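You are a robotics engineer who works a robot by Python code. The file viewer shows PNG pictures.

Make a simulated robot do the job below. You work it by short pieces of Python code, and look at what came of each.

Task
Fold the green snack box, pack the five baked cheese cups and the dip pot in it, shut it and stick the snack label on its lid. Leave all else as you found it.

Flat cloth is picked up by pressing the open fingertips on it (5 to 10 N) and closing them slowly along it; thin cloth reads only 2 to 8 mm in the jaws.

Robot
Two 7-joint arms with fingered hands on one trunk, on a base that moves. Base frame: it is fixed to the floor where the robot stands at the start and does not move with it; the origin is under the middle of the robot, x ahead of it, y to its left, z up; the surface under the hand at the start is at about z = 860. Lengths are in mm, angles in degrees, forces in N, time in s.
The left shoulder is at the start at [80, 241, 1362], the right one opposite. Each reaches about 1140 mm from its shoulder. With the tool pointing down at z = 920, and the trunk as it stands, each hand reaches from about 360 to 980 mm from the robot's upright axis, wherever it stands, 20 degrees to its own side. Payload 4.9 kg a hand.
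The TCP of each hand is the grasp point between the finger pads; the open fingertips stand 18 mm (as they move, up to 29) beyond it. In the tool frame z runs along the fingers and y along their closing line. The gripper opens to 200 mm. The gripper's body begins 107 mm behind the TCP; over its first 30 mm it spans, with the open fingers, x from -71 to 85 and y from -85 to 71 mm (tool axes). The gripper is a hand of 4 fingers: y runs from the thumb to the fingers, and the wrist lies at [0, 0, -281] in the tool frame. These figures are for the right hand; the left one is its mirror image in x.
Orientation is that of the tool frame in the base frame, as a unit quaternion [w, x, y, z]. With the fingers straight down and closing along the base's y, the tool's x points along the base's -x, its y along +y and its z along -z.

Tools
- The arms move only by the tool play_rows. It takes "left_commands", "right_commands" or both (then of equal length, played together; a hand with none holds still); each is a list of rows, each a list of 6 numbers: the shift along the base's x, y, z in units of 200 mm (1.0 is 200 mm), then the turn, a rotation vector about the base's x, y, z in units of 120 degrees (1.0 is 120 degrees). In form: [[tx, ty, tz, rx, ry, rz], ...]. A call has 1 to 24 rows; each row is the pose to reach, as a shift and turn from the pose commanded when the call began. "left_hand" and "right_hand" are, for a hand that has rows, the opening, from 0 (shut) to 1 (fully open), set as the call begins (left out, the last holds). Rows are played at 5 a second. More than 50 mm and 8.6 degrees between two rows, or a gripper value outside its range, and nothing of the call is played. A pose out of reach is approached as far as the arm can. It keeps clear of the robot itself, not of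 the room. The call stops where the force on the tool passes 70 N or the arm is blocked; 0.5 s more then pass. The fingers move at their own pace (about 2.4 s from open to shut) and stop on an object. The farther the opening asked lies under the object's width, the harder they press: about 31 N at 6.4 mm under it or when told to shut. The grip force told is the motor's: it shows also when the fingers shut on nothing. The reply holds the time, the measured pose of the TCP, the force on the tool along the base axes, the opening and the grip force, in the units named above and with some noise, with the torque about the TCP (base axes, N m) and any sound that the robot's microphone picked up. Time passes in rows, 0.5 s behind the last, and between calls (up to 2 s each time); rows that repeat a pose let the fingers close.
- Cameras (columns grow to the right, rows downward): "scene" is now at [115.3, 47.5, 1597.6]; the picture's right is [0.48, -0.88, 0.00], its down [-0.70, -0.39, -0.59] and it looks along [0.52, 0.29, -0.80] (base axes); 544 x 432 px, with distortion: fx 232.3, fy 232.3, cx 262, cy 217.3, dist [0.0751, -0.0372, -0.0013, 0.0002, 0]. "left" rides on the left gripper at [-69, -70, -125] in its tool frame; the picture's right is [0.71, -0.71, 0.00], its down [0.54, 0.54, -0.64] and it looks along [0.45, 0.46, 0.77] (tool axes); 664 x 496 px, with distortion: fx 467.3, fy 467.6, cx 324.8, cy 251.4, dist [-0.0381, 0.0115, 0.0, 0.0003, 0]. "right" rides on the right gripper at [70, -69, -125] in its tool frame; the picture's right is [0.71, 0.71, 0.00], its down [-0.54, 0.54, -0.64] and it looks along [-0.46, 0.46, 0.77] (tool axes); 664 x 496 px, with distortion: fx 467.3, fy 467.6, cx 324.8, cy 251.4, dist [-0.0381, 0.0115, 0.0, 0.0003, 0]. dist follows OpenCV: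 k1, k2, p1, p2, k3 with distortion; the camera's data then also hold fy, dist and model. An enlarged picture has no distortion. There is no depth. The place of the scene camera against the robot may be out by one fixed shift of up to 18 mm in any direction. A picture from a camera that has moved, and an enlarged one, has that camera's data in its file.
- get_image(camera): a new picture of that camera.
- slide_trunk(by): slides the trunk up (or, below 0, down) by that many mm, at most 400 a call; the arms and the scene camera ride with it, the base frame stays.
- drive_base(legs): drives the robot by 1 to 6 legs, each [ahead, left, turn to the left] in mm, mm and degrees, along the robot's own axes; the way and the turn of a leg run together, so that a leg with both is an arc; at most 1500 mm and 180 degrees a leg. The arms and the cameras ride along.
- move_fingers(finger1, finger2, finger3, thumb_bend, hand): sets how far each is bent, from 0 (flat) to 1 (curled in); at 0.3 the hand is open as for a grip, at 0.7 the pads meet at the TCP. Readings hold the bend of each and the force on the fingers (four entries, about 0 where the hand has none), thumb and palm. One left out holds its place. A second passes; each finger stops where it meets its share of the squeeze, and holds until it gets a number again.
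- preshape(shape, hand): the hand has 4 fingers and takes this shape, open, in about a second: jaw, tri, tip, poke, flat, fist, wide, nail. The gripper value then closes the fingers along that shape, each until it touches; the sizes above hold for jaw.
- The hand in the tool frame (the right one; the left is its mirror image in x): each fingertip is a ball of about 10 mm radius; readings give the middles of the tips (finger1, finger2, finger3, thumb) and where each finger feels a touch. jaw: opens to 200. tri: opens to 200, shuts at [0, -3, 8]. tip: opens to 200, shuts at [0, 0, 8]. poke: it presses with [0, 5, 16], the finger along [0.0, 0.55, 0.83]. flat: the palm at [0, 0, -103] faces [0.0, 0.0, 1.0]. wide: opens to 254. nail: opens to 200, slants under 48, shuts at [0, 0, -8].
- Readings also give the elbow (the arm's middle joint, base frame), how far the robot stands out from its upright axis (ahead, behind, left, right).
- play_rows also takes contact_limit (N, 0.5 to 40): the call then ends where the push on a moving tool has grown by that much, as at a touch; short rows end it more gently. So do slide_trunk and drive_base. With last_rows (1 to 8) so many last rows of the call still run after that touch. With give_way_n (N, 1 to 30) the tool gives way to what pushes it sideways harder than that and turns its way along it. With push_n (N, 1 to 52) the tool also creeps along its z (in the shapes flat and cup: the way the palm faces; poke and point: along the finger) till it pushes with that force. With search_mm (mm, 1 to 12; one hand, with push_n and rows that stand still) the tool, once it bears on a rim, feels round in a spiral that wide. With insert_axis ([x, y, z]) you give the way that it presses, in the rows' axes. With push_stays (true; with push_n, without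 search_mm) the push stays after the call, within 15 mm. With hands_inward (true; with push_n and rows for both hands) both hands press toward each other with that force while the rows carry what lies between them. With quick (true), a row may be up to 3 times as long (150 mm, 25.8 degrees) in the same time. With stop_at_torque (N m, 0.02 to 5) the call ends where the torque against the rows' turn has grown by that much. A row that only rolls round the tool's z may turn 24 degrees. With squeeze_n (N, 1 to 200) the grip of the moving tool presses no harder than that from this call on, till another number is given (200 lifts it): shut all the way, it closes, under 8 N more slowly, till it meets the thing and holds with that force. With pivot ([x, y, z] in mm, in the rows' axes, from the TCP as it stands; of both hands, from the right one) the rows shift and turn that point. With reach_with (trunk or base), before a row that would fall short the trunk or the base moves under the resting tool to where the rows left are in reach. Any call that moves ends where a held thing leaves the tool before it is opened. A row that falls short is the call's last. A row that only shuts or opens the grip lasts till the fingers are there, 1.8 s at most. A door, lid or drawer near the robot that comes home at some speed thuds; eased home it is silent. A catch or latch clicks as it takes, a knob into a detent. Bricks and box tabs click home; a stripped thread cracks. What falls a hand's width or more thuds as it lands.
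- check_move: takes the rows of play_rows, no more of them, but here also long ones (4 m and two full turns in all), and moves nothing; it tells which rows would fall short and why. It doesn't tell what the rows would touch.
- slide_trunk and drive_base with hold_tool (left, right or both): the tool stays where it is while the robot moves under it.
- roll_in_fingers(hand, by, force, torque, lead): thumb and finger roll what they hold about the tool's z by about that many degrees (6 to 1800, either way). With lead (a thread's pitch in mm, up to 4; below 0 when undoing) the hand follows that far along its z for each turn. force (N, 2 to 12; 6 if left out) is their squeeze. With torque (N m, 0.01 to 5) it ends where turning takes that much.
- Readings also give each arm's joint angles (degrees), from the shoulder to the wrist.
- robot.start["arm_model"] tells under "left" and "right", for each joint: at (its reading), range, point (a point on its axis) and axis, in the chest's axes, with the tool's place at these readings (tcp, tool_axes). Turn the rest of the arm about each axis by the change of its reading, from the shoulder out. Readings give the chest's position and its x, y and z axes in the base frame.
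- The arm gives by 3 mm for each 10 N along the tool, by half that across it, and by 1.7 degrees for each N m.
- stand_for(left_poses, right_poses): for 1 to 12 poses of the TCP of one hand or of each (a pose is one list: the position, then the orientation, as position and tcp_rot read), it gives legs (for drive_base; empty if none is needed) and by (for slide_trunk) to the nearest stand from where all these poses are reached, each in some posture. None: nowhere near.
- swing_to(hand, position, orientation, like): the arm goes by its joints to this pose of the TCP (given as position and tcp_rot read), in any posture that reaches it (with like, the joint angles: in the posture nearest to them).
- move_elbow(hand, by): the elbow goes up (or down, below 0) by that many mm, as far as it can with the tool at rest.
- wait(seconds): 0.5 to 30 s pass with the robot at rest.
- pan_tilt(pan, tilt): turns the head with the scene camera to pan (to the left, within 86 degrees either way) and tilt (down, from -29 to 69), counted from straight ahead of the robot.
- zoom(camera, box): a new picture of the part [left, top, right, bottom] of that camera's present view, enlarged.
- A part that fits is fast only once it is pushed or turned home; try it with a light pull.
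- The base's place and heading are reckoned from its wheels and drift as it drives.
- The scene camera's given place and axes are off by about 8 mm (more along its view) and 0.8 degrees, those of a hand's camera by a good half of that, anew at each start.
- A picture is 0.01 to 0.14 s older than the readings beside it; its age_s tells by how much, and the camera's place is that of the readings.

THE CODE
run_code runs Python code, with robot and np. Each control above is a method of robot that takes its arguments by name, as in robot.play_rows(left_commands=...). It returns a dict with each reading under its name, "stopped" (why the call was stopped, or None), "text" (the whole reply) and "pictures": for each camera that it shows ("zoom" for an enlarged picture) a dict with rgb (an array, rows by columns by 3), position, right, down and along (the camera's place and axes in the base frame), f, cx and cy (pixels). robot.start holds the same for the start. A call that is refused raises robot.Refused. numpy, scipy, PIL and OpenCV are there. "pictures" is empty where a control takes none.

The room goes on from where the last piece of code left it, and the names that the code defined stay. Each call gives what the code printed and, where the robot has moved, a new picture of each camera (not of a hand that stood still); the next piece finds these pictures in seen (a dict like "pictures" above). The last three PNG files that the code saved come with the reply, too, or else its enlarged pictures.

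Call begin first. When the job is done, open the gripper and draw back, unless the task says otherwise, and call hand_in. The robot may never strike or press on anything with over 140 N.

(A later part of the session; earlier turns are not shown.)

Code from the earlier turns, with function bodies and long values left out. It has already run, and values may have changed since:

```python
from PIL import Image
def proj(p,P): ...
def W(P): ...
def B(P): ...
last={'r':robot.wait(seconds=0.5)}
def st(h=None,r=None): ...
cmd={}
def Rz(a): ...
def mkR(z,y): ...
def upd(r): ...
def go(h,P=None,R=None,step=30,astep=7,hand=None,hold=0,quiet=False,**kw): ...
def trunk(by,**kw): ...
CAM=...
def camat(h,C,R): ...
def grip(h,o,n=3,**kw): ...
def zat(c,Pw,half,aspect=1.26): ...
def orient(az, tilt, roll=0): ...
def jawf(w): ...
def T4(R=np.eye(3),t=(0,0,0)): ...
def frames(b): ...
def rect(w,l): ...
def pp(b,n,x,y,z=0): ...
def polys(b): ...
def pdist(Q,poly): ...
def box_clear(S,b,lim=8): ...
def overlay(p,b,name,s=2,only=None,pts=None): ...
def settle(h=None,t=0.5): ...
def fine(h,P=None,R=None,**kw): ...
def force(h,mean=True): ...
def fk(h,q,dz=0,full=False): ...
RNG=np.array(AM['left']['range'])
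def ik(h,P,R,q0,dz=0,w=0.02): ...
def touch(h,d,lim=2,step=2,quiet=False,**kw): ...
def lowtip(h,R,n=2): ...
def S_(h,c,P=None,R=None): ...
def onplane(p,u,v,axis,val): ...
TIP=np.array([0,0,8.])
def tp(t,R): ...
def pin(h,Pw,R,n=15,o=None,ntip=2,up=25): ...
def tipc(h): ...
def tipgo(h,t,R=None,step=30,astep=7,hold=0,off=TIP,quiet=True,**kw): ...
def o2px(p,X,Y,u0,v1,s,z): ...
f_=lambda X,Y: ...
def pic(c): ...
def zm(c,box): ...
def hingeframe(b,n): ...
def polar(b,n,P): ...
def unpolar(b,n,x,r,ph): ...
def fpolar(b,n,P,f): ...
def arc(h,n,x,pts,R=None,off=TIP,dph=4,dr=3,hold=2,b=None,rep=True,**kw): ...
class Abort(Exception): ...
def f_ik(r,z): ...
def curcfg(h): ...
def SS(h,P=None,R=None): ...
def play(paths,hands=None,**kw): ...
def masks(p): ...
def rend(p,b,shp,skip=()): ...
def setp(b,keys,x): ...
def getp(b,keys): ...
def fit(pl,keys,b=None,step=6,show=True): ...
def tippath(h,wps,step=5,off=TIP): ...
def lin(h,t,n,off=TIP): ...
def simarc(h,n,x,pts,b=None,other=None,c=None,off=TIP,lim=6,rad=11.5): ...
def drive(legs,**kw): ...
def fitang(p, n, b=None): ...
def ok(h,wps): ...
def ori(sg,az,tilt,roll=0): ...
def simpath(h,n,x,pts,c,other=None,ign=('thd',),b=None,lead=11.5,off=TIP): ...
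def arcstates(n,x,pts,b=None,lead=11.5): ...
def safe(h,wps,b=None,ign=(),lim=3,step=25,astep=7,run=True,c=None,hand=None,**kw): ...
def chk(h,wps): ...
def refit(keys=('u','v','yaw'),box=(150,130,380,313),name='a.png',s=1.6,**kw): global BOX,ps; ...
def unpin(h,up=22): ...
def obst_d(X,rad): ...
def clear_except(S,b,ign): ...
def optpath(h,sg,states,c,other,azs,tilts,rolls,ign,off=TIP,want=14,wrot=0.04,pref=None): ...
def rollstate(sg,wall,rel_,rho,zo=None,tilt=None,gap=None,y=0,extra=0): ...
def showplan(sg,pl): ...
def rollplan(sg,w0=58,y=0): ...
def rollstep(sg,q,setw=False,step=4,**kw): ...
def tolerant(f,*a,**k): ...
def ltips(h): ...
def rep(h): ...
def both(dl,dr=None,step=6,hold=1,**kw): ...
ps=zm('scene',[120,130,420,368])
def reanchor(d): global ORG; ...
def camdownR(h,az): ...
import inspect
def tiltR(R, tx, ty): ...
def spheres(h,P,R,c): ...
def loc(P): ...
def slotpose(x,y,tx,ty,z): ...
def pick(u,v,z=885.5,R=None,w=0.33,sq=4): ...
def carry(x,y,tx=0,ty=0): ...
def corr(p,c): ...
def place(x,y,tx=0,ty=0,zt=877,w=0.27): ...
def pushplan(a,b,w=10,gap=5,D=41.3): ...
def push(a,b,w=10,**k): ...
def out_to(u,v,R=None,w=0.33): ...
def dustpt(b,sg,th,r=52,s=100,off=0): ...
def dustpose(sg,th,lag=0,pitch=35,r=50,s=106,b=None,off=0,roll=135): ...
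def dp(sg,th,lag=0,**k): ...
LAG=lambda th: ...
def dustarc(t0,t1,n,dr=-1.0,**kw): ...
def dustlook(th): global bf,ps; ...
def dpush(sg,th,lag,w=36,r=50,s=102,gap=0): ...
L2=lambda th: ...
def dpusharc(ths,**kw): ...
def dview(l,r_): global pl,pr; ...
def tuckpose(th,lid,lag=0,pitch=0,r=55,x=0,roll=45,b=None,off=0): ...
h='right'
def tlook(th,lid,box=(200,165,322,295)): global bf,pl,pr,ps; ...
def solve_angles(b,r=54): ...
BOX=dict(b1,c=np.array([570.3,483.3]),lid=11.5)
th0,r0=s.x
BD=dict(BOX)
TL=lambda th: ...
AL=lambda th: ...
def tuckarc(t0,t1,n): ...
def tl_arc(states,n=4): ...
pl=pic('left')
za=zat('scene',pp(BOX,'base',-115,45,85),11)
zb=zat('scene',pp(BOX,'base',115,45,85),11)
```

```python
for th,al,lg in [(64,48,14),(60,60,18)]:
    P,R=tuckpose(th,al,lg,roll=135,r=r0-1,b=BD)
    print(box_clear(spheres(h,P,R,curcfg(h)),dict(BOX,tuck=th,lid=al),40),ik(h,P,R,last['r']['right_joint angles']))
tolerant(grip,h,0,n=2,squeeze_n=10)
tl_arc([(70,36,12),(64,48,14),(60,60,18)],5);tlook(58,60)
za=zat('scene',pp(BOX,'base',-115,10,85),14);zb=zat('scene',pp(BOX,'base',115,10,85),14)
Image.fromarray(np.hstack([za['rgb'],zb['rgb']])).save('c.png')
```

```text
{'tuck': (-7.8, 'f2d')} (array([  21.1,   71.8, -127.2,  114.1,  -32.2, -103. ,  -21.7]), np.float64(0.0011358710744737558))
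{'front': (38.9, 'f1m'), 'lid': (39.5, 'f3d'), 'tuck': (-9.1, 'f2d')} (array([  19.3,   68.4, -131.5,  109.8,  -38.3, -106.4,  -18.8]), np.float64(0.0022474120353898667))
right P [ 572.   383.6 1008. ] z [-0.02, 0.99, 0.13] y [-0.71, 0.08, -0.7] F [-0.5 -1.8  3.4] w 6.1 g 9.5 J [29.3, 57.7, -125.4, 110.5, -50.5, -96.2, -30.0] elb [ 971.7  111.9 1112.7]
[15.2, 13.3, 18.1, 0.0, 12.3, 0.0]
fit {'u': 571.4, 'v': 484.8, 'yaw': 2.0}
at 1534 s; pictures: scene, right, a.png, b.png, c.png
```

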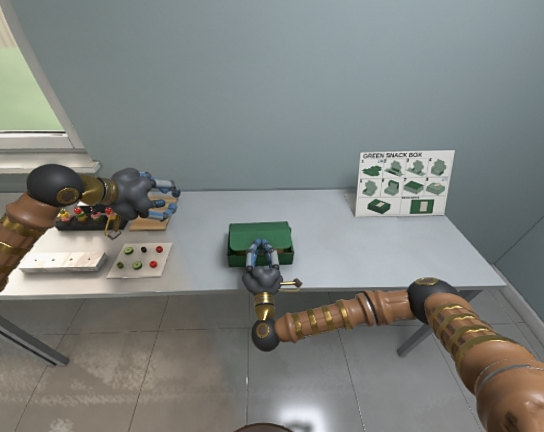

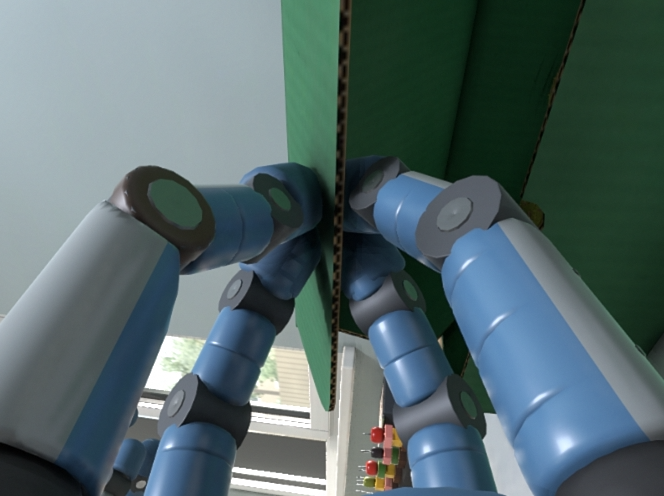

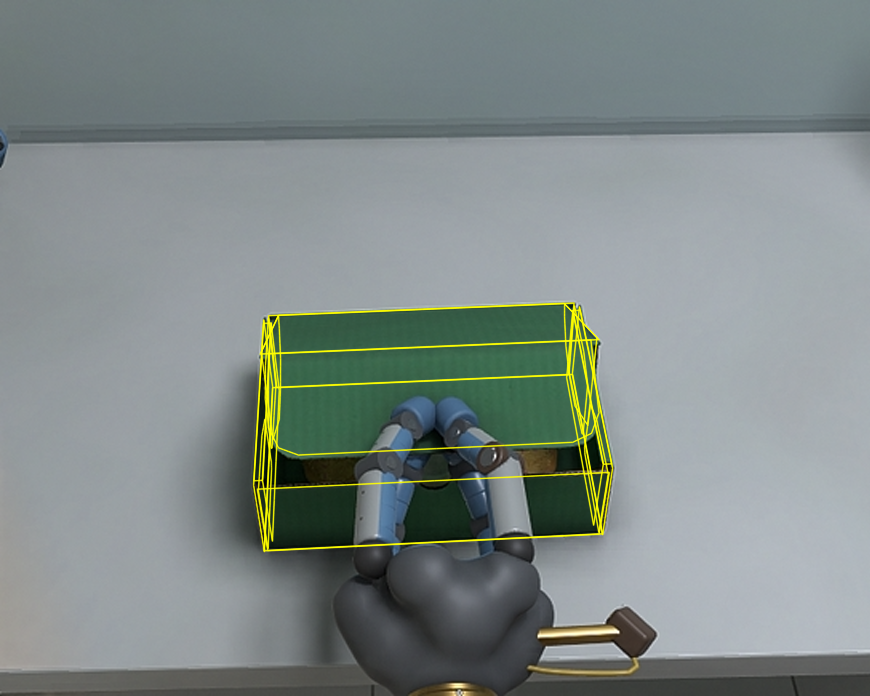

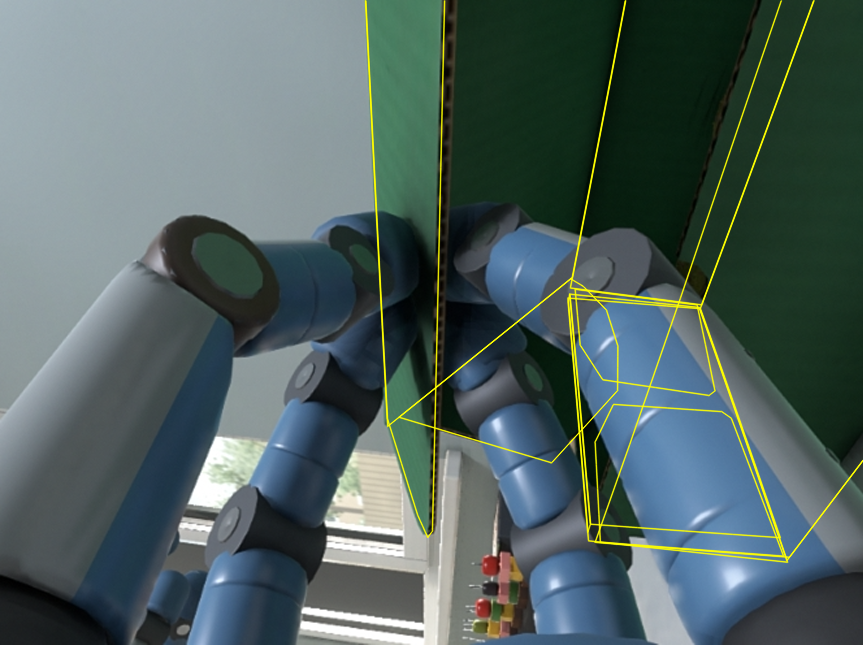

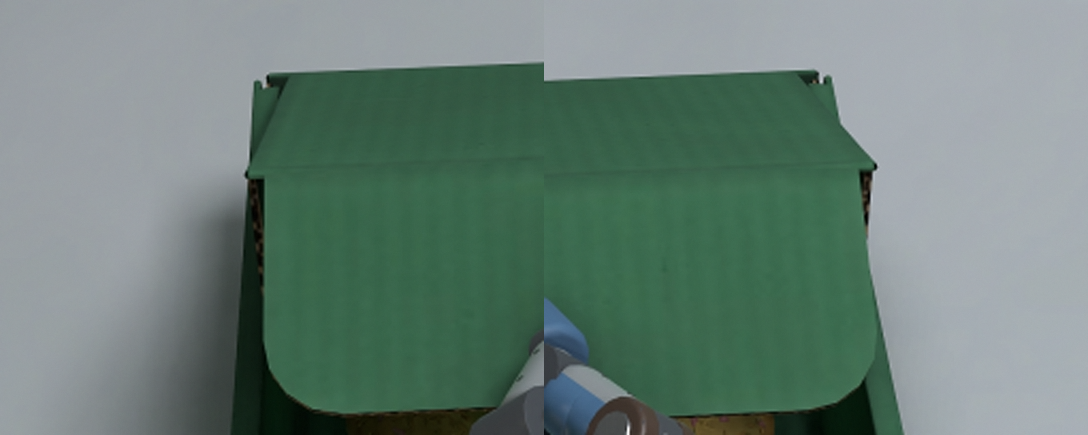

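```python
tl_arc([(60,60,18),(58,45,10),(57,31,3)],5)
grip(h,0.3,n=7);settle();print(last['r']['right_finger forces'])
P,R=cmd[h];go(h,P-R[:,2]*60,R,step=15)
go(h,cmd[h][0]+[230,0,30],Rz(30)@R,step=30)
refit(keys=('u','v','yaw','lid','tuck'),box=(200,165,322,295),lid=27,tuck=54,c=np.array([571.,484.]),yaw=1.8)
pl,pr=pic('left'),pic('right');overlay(pl,BOX,'b.png',s=1.3);overlay(pr,BOX,'c.png',s=1.3);pass
```

```text
right P [ 572.4  442.9 1089. ] z [-0.03, 0.98, -0.18] y [-0.7, -0.15, -0.7] F [-0.   0.4 -0.1] w 6.4 g 9.9 J [31.2, 64.1, -107.5, 121.0, -20.8, -90.0, -44.8] elb [ 995.3  135.3 1163.7]
[16.1, 12.8, 11.3, 0.1, 13.2, 0.0]
[0.0, 0.1, 0.0, 0.0, 0.0, 0.1]
right P [ 571.7  383.3 1098.4] z [-0.02, 0.98, -0.18] y [-0.7, -0.14, -0.7] F [-0.2  0.3 -0.2] w 59.3 g 0.0 J [31.4, 63.1, -110.2, 128.6, -23.1, -98.0, -46.3] elb [ 993.1  131.1 1159.4]
right P [ 803.4  382.2 1127.7] z [-0.51, 0.84, -0.18] y [-0.54, -0.47, -0.7] F [-0.5  0.6 -0.2] w 59.5 g 0.0 J [79.1, 85.4, -118.0, 131.6, -36.7, -24.1, -26.1] elb [1241.1 -117.1 1318.2]
fit {'u': 572.1, 'v': 487.8, 'yaw': 1.9, 'lid': 33.0, 'tuck': 56.2}
at 1545 s; pictures: scene, right, a.png, b.png, c.png
```

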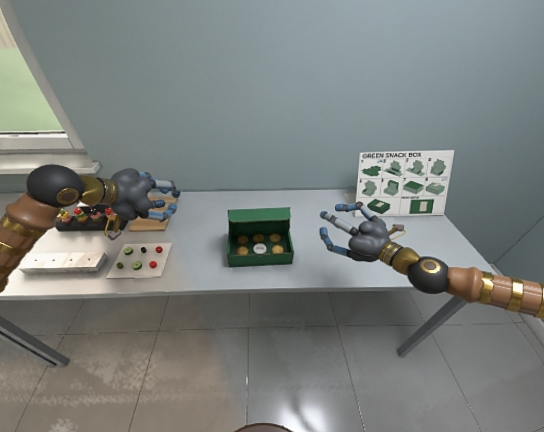

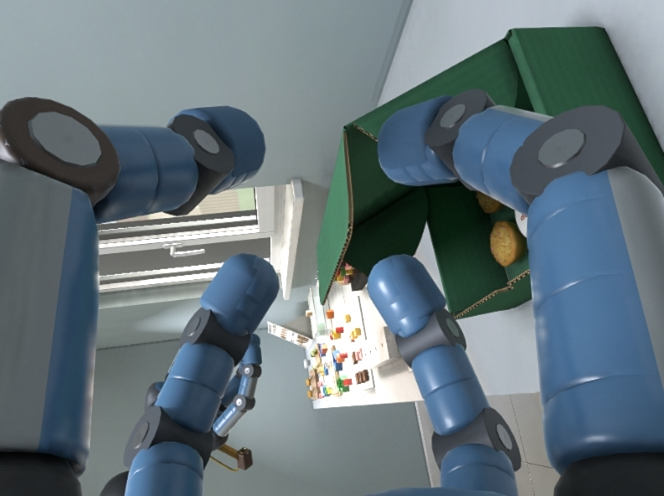

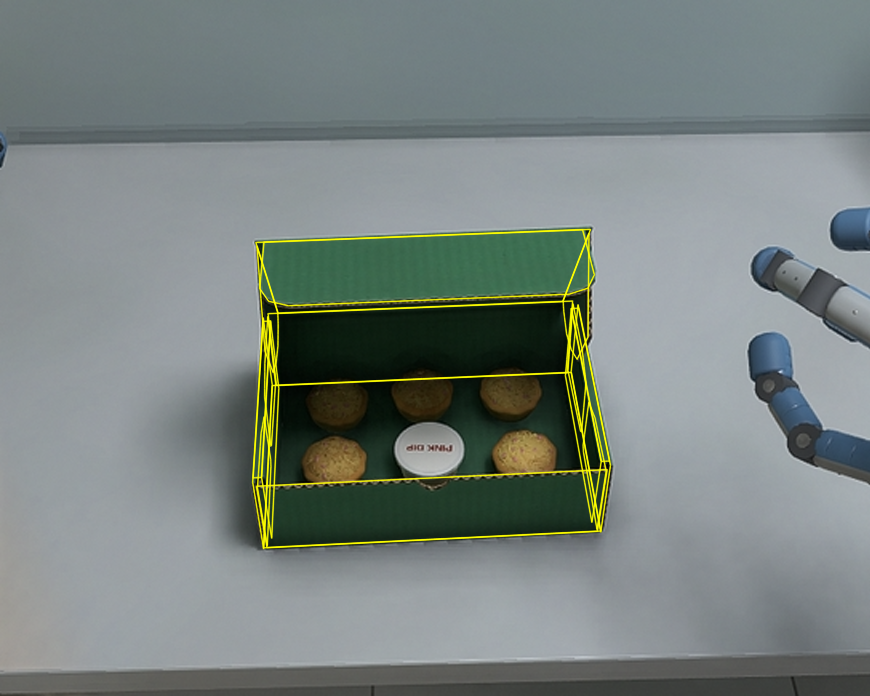

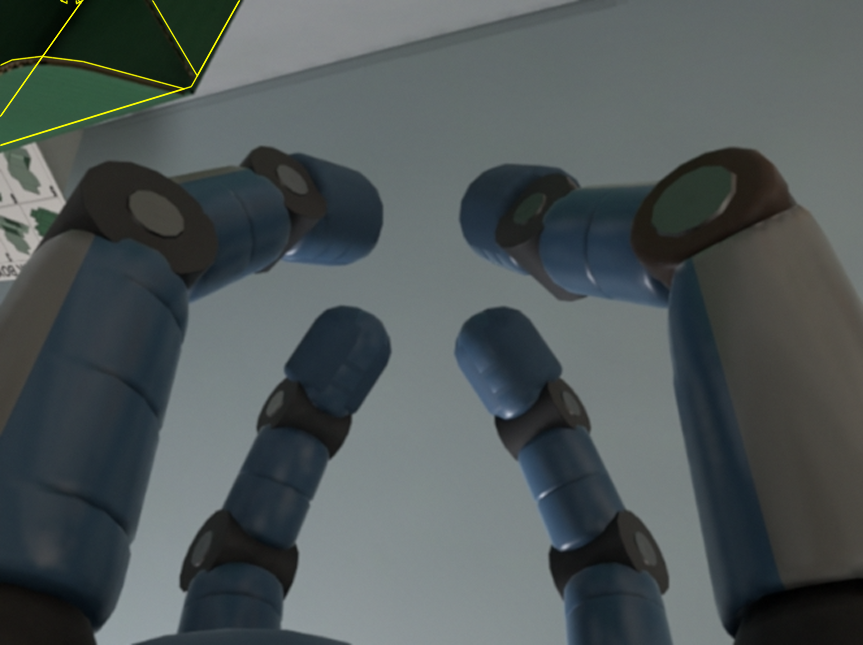

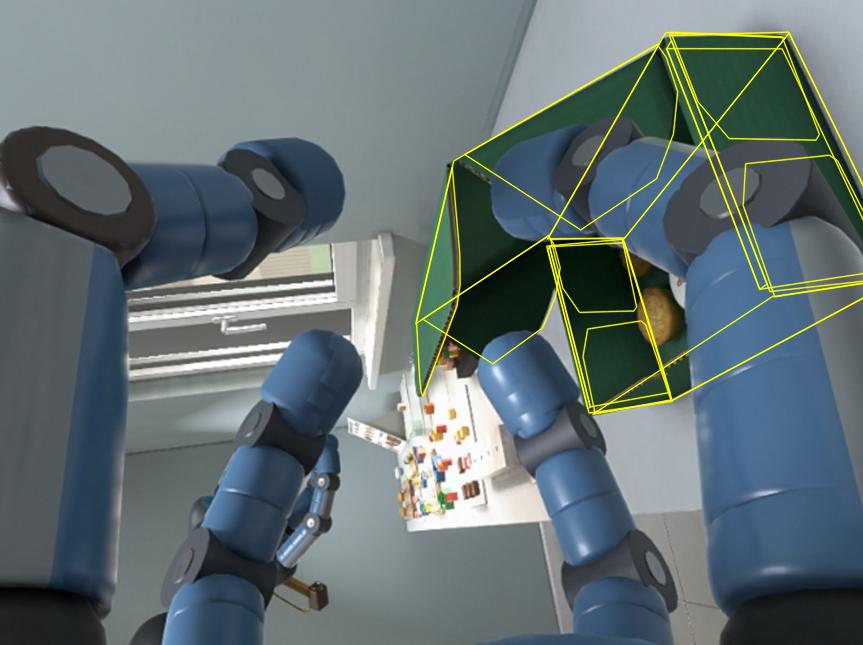

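```python
BOX['lid']=32
go('right',cmd['right'][0]+[40,-60,40],quiet=True)
drive([[175,0,0]])
r=upd(robot.pan_tilt(pan=0,tilt=52))
b0=dict(BOX);p=pic('scene');uv=proj(p,B(pp(BOX,'base',0,0,70)))[0];print(uv)
ZB=(uv[0]-76,uv[1]-65,uv[0]+76,uv[1]+56)
refit(keys=('u','v','yaw'),box=ZB)
res=[]
cj=[f_ik(12,8)]*4
for az in (-70,-55,-40,-25):
  for tilt in (30,40,50,60):
    for roll in (-135,-90,-45,0,45,90,135):
        R=Rz(BOX['yaw'])@orient(az,tilt,roll);T=np.array([[12,0,8],[0,12,8],[-12,0,8],[0,-12,8]])@R.T
        n=-frames(BOX)['back'][:3,2];k=(T@n).argmin()
        P=pp(BOX,'back',0,38,-12)-T[k]
        S=spheres('left',P,R,cj);m=np.array([not(x.endswith('d')) for x in S[2]])
        c=box_clear((S[0][m],S[1][m],list(np.array(S[2])[m])),BOX,40);cl=min([v[0] for v in c.values()]+[40])
        cd=box_clear(S,BOX,40);cl2=min(v[0] for v in cd.values())
        if cl>2 and cl2>-2:
            q,e=ik('left',P,R,[30,80,-100,60,90,-80,0]);mg=np.minimum(q-RNG[:,0],RNG[:,1]-q).min()
            res.append((round(min(mg,25)-e+min(cl,10),1),az,tilt,roll,cl,cl2,np.round(q).astype(int).tolist(),round(e),(R@CAM['left'][0]).round().tolist()))
res.sort(reverse=True)
for x in res[:12]: print(x)
```

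```text
base [ 569.7 -112.7    0. ] 41.4
[259.3 228.5]
fit {'u': 572.9, 'v': 487.8, 'yaw': 2.2}
(np.float64(-5.4), -55, 60, 90, 2.9, -0.5, [2, 67, -79, 11, 119, -109, 140], 14, [-31.0, 156.0, 3.0])
(np.float64(-5.9), -55, 60, 0, 2.9, -0.5, [2, 67, -72, 11, 113, -109, -130], 14, [-142.0, 72.0, 2.0])
(np.float64(-6.0), -55, 60, -90, 2.9, -0.5, [2, 67, -73, 11, 113, -109, -40], 14, [-100.0, 16.0, 122.0])
(np.float64(-38.7), -70, 60, 135, 4.7, -0.5, [-1, 68, -79, 11, 111, -113, 86], 45, [50.0, 137.0, 63.0])
(np.float64(-39.0), -70, 60, -45, 4.7, -0.5, [-1, 68, -75, 11, 108, -114, -94], 45, [-132.0, 63.0, 62.0])
(np.float64(-39.8), -70, 60, -135, 4.7, -0.5, [-2, 67, -67, 11, 100, -114, -4], 45, [-23.0, 54.0, 148.0])
at 1550 s; pictures: scene, right, left, a.png
```

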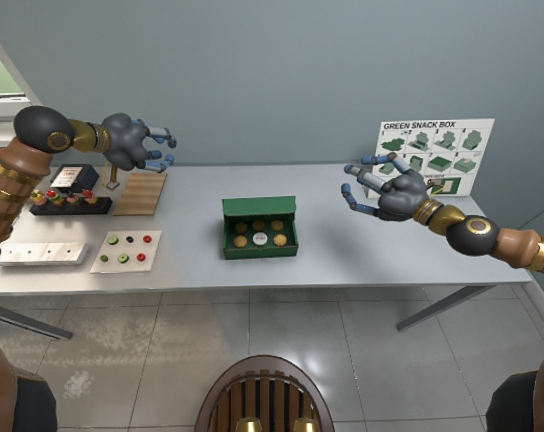

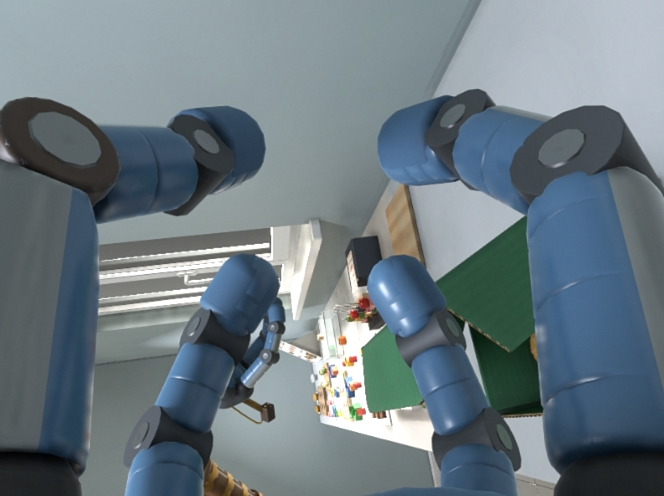

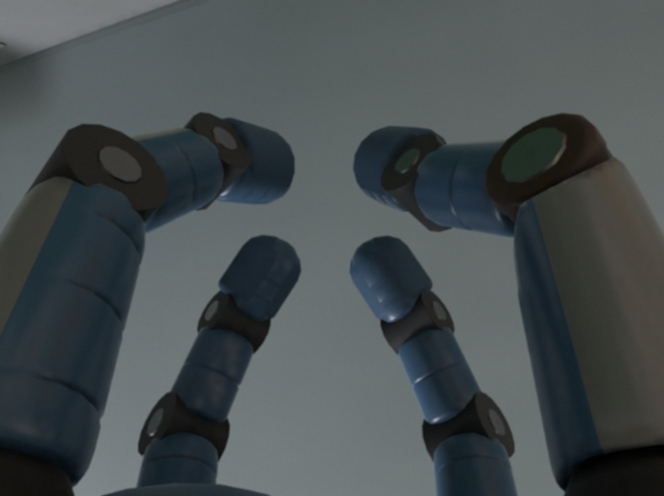

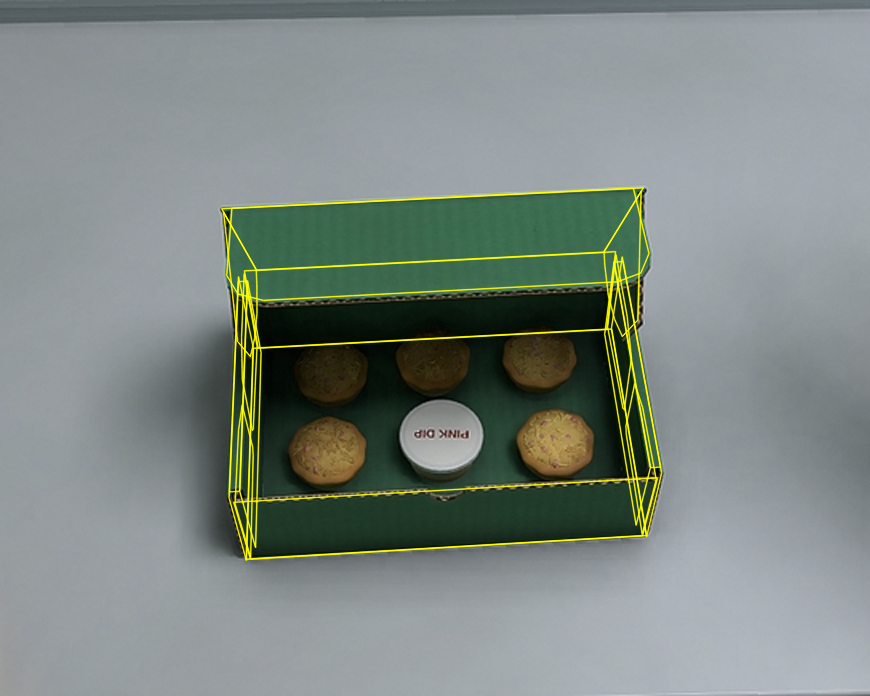

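```python
def bspose(xb,zb,az,tilt,roll,gap=0,rr=12):
    R=Rz(BOX['yaw'])@orient(az,tilt,roll);T=np.array([[rr,0,8],[0,rr,8],[-rr,0,8],[0,-rr,8]])@R.T
    n=-frames(BOX)['back'][:3,2];k=(T@n).argmin()
    return pp(BOX,'back',xb,zb,-12-gap)-T[k],R
for xb,dv in ((-40,0),(-70,0),(-40,70),(-70,70),(-85,0)):
  res=[]
  for zb in (40,55):
   for az in (-55,-45,-35,-25):
    for tilt in (50,60,70):
      for roll in (-135,-112,-90,-67,-45):
        P,R=bspose(xb,zb,az,tilt,roll)
        S=spheres('left',P,R,cj);m=np.array([not(x.endswith('d')) for x in S[2]])
        c=box_clear((S[0][m],S[1][m],list(np.array(S[2])[m])),BOX,40);cl=min([v[0] for v in c.values()]+[40])
        cd=box_clear(S,BOX,40);cl2=min(v[0] for v in cd.values())
        if cl>1 and cl2>-2:
            q,e=ik('left',P-[0,dv,0],R,[20,70,-80,40,110,-90,-40]);mg=np.minimum(q-RNG[:,0],RNG[:,1]-q).min()
            res.append((round(min(mg,25)-e+min(cl,6),1),zb,az,tilt,roll,cl,np.round(q).astype(int).tolist(),round(e),(R@CAM['left'][0]).round().tolist()))
  res.sort(reverse=True);print(xb,dv)
  for x in res[:3]: print('  ',x)
```

```text
-40 0
   (np.float64(-1.9), 55, -55, 60, -90, 2.9, [4, 68, -76, 11, 115, -113, -42], 7, [-100.0, 16.0, 122.0])
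   (np.float64(-4.1), 40, -55, 60, -90, 2.9, [4, 67, -75, 11, 114, -111, -42], 10, [-100.0, 16.0, 122.0])
   (np.float64(-4.8), 55, -55, 60, -67, 2.0, [5, 67, -75, 11, 114, -112, -65], 9, [-127.0, 16.0, 94.0])
-70 0
   (np.float64(-1.5), 55, -55, 60, -90, 2.9, [6, 68, -76, 11, 114, -114, -43], 5, [-100.0, 16.0, 122.0])
   (np.float64(-3.7), 40, -55, 60, -90, 2.9, [6, 67, -76, 11, 114, -113, -44], 9, [-100.0, 16.0, 122.0])
   (np.float64(-4.4), 55, -55, 60, -112, 1.6, [7, 67, -77, 11, 114, -114, -22], 7, [-69.0, 27.0, 141.0])
-40 70
   (np.float64(16.1), 55, -55, 60, -135, 1.2, [25, 64, -90, 51, 124, -100, 20], 0, [-36.0, 47.0, 148.0])
   (np.float64(16.0), 40, -55, 60, -135, 1.2, [25, 63, -90, 49, 123, -100, 18], 0, [-36.0, 47.0, 148.0])
   (np.float64(15.9), 40, -55, 60, -90, 2.9, [25, 61, -84, 50, 119, -102, -24], 0, [-100.0, 16.0, 122.0])
-70 70
   (np.float64(14.8), 55, -55, 60, -135, 1.2, [28, 65, -91, 52, 124, -101, 19], 0, [-36.0, 47.0, 148.0])
   (np.float64(14.8), 40, -55, 60, -135, 1.2, [27, 64, -91, 50, 123, -101, 17], 0, [-36.0, 47.0, 148.0])
   (np.float64(14.6), 40, -55, 60, -90, 2.9, [28, 61, -85, 51, 118, -103, -25], 0, [-100.0, 16.0, 122.0])
-85 0
   (np.float64(-1.5), 55, -55, 60, -90, 2.9, [8, 68, -77, 11, 114, -115, -44], 5, [-100.0, 16.0, 122.0])
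   (np.float64(-3.8), 40, -55, 60, -90, 2.9, [8, 67, -77, 11, 113, -114, -45], 8, [-100.0, 16.0, 122.0])
   (np.float64(-4.5), 55, -55, 60, -112, 1.6, [8, 68, -77, 11, 114, -114, -22], 7, [-69.0, 27.0, 141.0])
at 1550 s; pictures: none, as the robot has not moved
```

```python
def basepose():
    r=last['r']['robot x, y, heading'];return W([r[0],r[1],0]),r[2]-43.9
def ikb(hh,P,R,q0,bu,bv,bh,dz=0):
    c0,h0=basepose();T=Rz(h0-bh)
    return ik(hh,T@(np.array(P)-[bu,bv,0])+c0,T@R,q0,dz)
WJ=80;DD=(WJ+20)/2**.5
def cornerpose(b,al,th,rB,tilt,x=0,off=0,w=None):
    # al: lid lean from vertical; B pair on the tuck's outer face
    d=DD if w is None else (w+20)/2**.5
    bb=dict(b,lid=al+90-b['back'],tuck=th);Bp=pp(bb,'tuck',x,rB,-11.5-off)
    Y=Rz(b['yaw']);t=np.radians(tilt);z=Y@np.array([0,np.sin(t),-np.cos(t)]);e=Y@np.array([0,np.cos(t),np.sin(t)])
    R=mkR(z,Y@np.array([1.,0,0]))@Rz(135)
    return Bp+e*d/2-R@TIP,R,bb
CP=[(27,56,53,5),(52,70,48,15),(61,90,43,22),(62,99,42,26),(71,98,42,33)]
for al,th,rB,tilt in CP:
    P,R,bb=cornerpose(BOX,al,th,rB,tilt);print(al,th,P,(R@CAM['right'][0]).round(),loc(pp(bb,'tuck',0,71.5,-1.5)),box_clear(spheres('right',P,R,[f_ik(50,8)]*4),bb,15))
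for bu,bv,bh in [(570,-40,0),(450,-70,-25),(500,-70,-25),(450,-100,-25),(420,-100,-30)]:
    o=[]
    for al,th,rB,tilt in (CP[0],CP[-1]):
        P,R,bb=cornerpose(BOX,al,th,rB,tilt);q,e=ikb('right',P,R,[25,75,-95,110,40,-85,-50],bu,bv,bh);o.append((np.round(q).astype(int).tolist(),round(e)))
    P,R=bspose(0,42,-55,60,-90);q,e=ikb('left',P,R,[25,61,-84,50,119,-102,-24],bu,bv,bh)
    print(bu,bv,bh,o,np.round(q).astype(int).tolist(),round(e))
```

```text
27 56 [ 572.9  487.  1110.3] [ 99.  -8. 124.] [  0.  -54.8 230. ] {'tuck': (-1.0, 'f2d')}
52 70 [ 574.9  435.8 1038.6] [100. -29. 121.] [  0.  -98.7 139.3] {'lid': (2.8, 'f3d'), 'tuck': (-1.0, 'f1d')}
61 90 [ 574.9  435.5 1005.2] [100. -44. 116.] [  0.  -87.1  93.2] {'lid': (-0.5, 'f3d'), 'tuck': (-1.0, 'f1d')}
62 99 [ 574.8  439.1 1000.8] [100. -52. 112.] [  0.  -77.1  85.5] {'lid': (1.4, 'thd'), 'tuck': (-1.0, 'f1d')}
71 98 [575.1 431.4 978.1] [101. -65. 104.] [  0.  -77.5  59.7] {'front': (1.4, 'f1d'), 'lid': (0.0, 'f3d'), 'tuck': (-1.0, 'f2d')}
570 -40 0 [([27, 80, -81, 123, 81, -103, -44], 0), ([28, 68, -109, 141, 30, -107, -29], 0)] [16, 62, -83, 46, 120, -101, -24] 0
450 -70 -25 [([12, 81, -80, 107, 79, -100, -69], 0), ([23, 73, -106, 132, 34, -87, -50], 0)] [45, 58, -84, 63, 118, -93, -13] 0
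500 -70 -25 [([6, 81, -80, 105, 79, -100, -66], 0), ([15, 71, -104, 129, 34, -91, -47], 0)] [51, 58, -85, 65, 117, -95, -14] 0
450 -100 -25 [([10, 81, -79, 102, 78, -100, -73], 0), ([22, 73, -104, 127, 36, -85, -53], 0)] [40, 60, -82, 54, 119, -95, -17] 0
420 -100 -30 [([7, 81, -79, 99, 78, -99, -78], 0), ([21, 74, -104, 126, 37, -81, -57], 0)] [46, 59, -83, 57, 118, -94, -15] 0
at 1550 s; pictures: none, as the robot has not moved
```

```python
def driveto(bu,bv,bh):
    c,hd=basepose();d=np.array([bu,bv])-c[:2];a=np.radians(hd);fw=np.array([-np.sin(a),np.cos(a)]);lf=np.array([-np.cos(a),-np.sin(a)])
    legs=[[float(d@fw),float(d@lf),0]]
    if abs(bh-hd)>1: legs.append([0,0,float(bh-hd)])
    drive(legs);print(basepose())
driveto(450,-90,-25)
r=upd(robot.pan_tilt(pan=12,tilt=52))
def boxzoom(hw=76):
    p=pic('scene');uv=proj(p,B(pp(BOX,'base',0,0,70)))[0]
    return (uv[0]-hw,uv[1]-hw*0.85,uv[0]+hw,uv[1]+hw*0.74)
refit(keys=('u','v','yaw'),box=boxzoom());st()
```

```text
base [453.2 -90.    0. ] 19.5
(array([453.3, -90. ,   0. ]), -24.4)
fit {'u': 565.8, 'v': 488.1, 'yaw': 2.2}
left P [ 459.   675.1 1192.4] z [0.6, 0.49, -0.64] y [0.79, -0.25, 0.55] F [-0.1 -0.1 -0.7] w 36.0 g 0.0 J [75.6, 59.8, -70.4, 127.8, 61.9, -73.3, -30.4] elb [ -19.1  359.6 1161.4]
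right P [ 936.5  371.3 1167.1] z [-0.16, 0.97, -0.18] y [-0.67, -0.24, -0.7] F [-0.   0.1  0.3] w 59.5 g 0.1 J [90.8, 89.3, -116.1, 139.0, -37.6, -18.4, -24.7] elb [1123.2 -269.4 1348.5]
at 1554 s; pictures: scene, right, left, a.png
```

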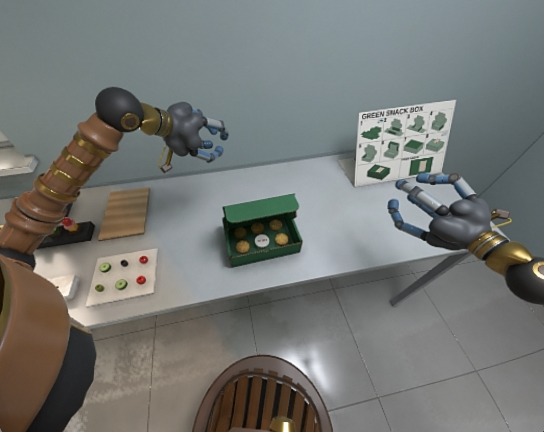

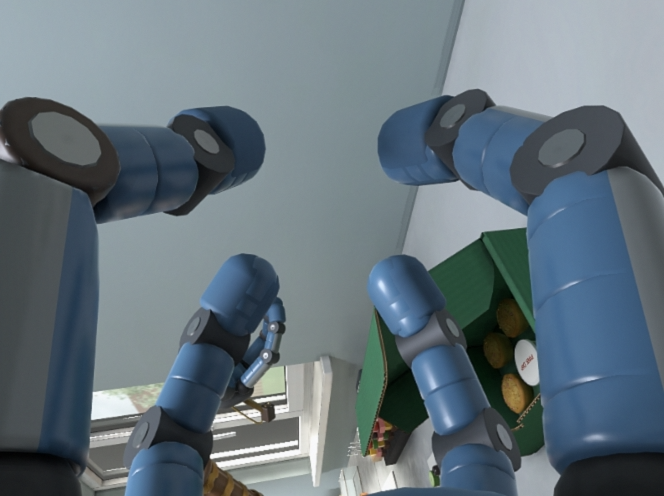

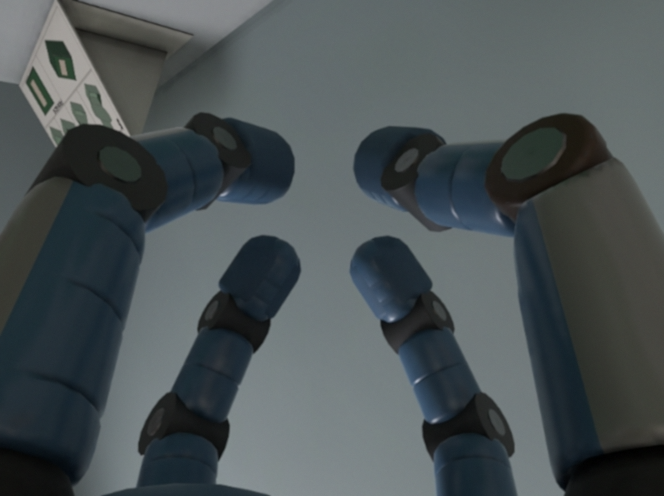

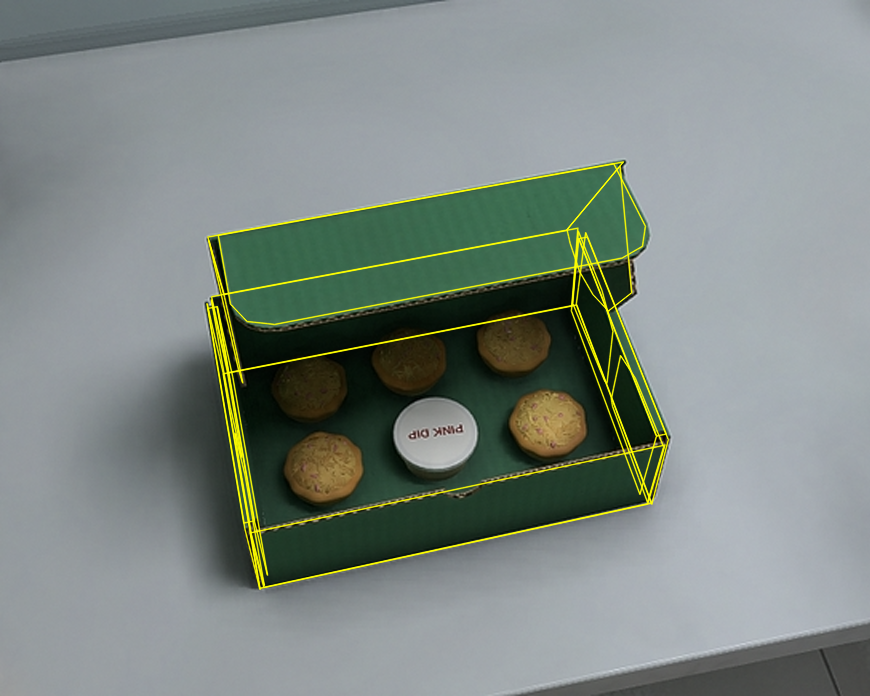

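```python
BOX['front']=89.5
P,R=bspose(0,42,-55,60,-90,gap=25)
P1=P+np.array([-30,40,200])
safe('left',[(P1,R),(P+[0,0,60],R),(P,R)],hand=0.02,step=25,astep=6,lim=10,c=cj);fine('left')
P,R,bb=cornerpose(BOX,27,56,53,5,off=25)
safe('right',[(cmd['right'][0]+[0,0,40],None),([760,430,1200],R),(P+[0,0,40],R),(P,R)],hand=WJ/200,step=25,astep=6,lim=10);fine('right')
pl,pr=pic('left'),pic('right');overlay(pl,BOX,'b.png',s=1.5);overlay(pr,BOX,'c.png',s=1.5);pass
```

```text
left P [565.7 622.5 904.1] z [0.52, -0.69, -0.5] y [0.8, 0.6, -0.01] F [ 0.4  0.1 -0.8] w 4.1 g 0.0 J [37.2, 56.5, -71.7, 49.7, 110.1, -101.3, -17.4] elb [ 218.4  461.9 1136.1]
right P [ 565.4  490.9 1133.1] z [-0.0, 0.09, -1.0] y [-0.68, -0.73, -0.06] F [ 0.5  0.1 -0.3] w 78.5 g 0.0 J [11.9, 101.6, -94.2, 104.6, 95.2, -81.1, -69.1] elb [ 927.2  263.1 1461. ]
at 1572 s; pictures: scene, right, left, b.png, c.png
```

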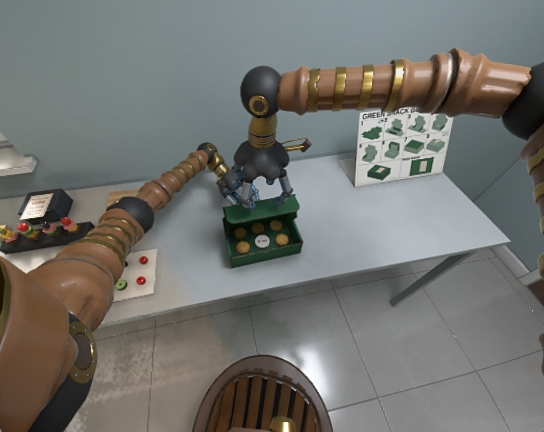

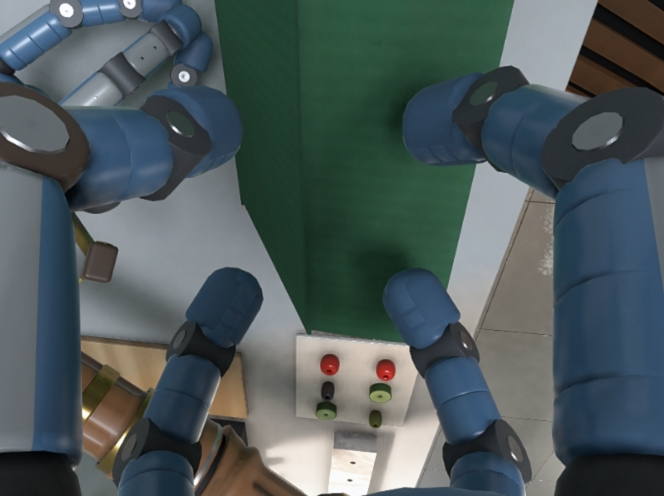

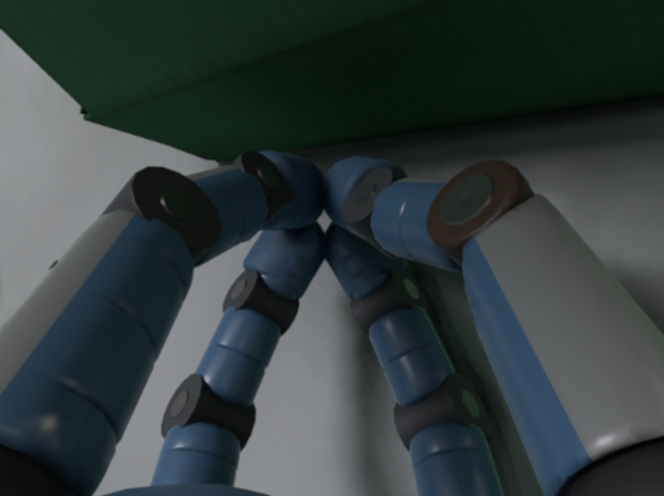

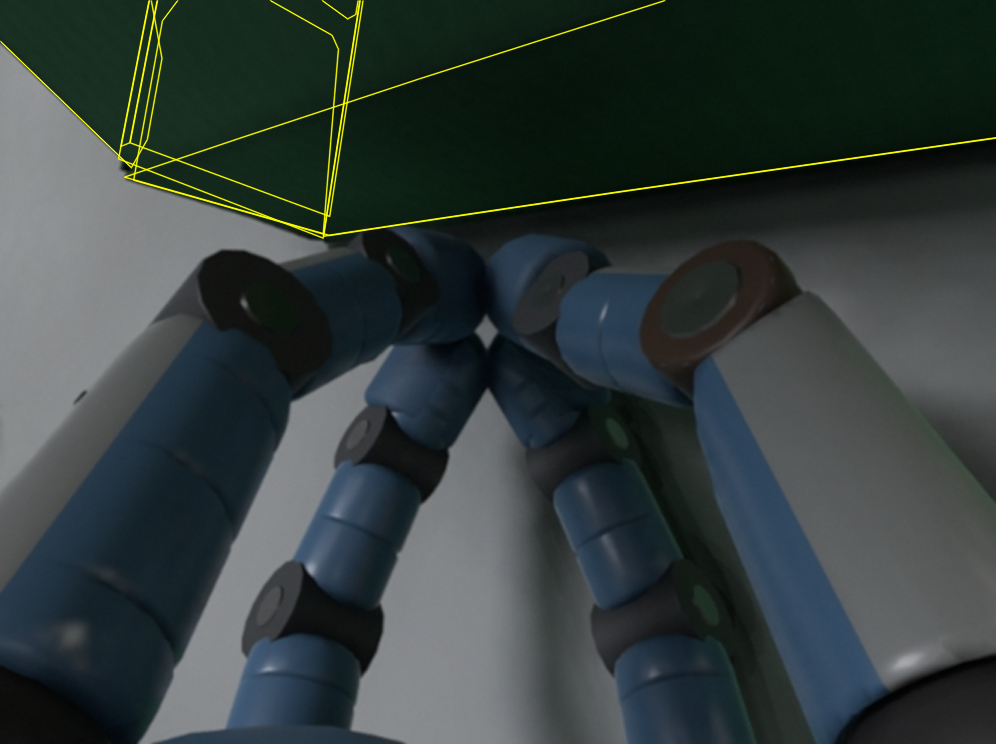

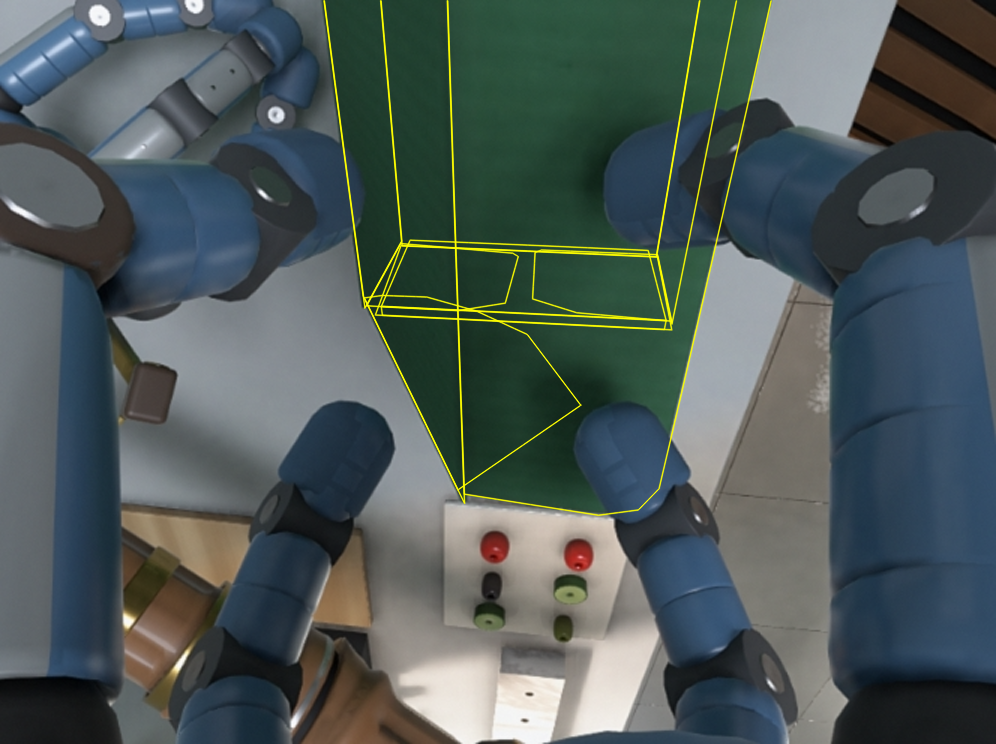

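```python
P,R=bspose(0,42,-55,60,-90,gap=-0.5)
go('left',P,R,step=4,hold=1,quiet=True);fine('left');print(last['r']['left_finger forces'])
BD=dict(BOX)
def cpath(states,n=5):
    w=[]
    for a,b in zip(states[:-1],states[1:]):
        for f in np.linspace(0,1,n+1)[1:]:
            s_=np.array(a,float)*(1-f)+np.array(b,float)*f;w.append(cornerpose(BD,*s_)[:2])
    play({'right':w+[w[-1]]});settle();st();print(last['r']['right_finger forces'],last['r']['left_finger forces'])
def clook(al,th):
    global ps,pr,pl,bf
    bf=dict(BD,lid=al+90-BD['back'],tuck=th)
    ps=zm('scene',boxzoom());overlay(ps,bf,'a.png',s=1.6);pr=pic('right');overlay(pr,bf,'b.png',s=1.5,only=['tuck','lid','front','back'])
P,R,bb=cornerpose(BD,27,56,53,5);go('right',P,R,step=6,hold=1,quiet=True);fine('right')
cpath([(27,56,53,5),(40,64,50.5,10),(52,70,48,15)],7);clook(52,70)
```

```text
left P [566.7 598.6 905.4] z [0.52, -0.69, -0.5] y [0.8, 0.61, 0.0] F [-0.   0.3  0.4] w 4.1 g 0.1 J [41.4, 53.6, -72.4, 58.9, 108.4, -99.8, -12.8] elb [ 191.6  446.8 1120.2]
[0.1, 0.0, 0.0, 0.0, 0.0, 0.1]
right P [ 567.2  487.5 1111.4] z [-0.01, 0.09, -1.0] y [-0.67, -0.74, -0.06] F [ 0.3 -0.4  0.1] w 78.5 g 0.1 J [12.2, 99.9, -96.0, 105.5, 93.2, -79.3, -68.9] elb [ 929.9  265.8 1445.7]
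left P [566.8 598.6 905.4] z [0.52, -0.69, -0.5] y [0.8, 0.61, 0.0] F [1.  0.7 0.2] w 3.7 g 0.1 J [41.3, 53.6, -72.4, 58.6, 108.4, -99.8, -13.0] elb [ 194.5  447.4 1119.9]
right P [ 568.7  436.4 1036.7] z [-0.02, 0.26, -0.97] y [-0.68, -0.72, -0.18] F [-0.4  0.3  2. ] w 78.8 g 0.2 J [15.7, 97.2, -103.6, 121.3, 73.6, -72.0, -52.4] elb [ 958.5  253.8 1420.9]
[1.3, 0.1, 0.0, 0.1, 0.0, 0.1] [0.0, 0.1, 0.0, 0.0, 0.0, 0.1]
at 1582 s; pictures: scene, right, left, a.png, b.png
```

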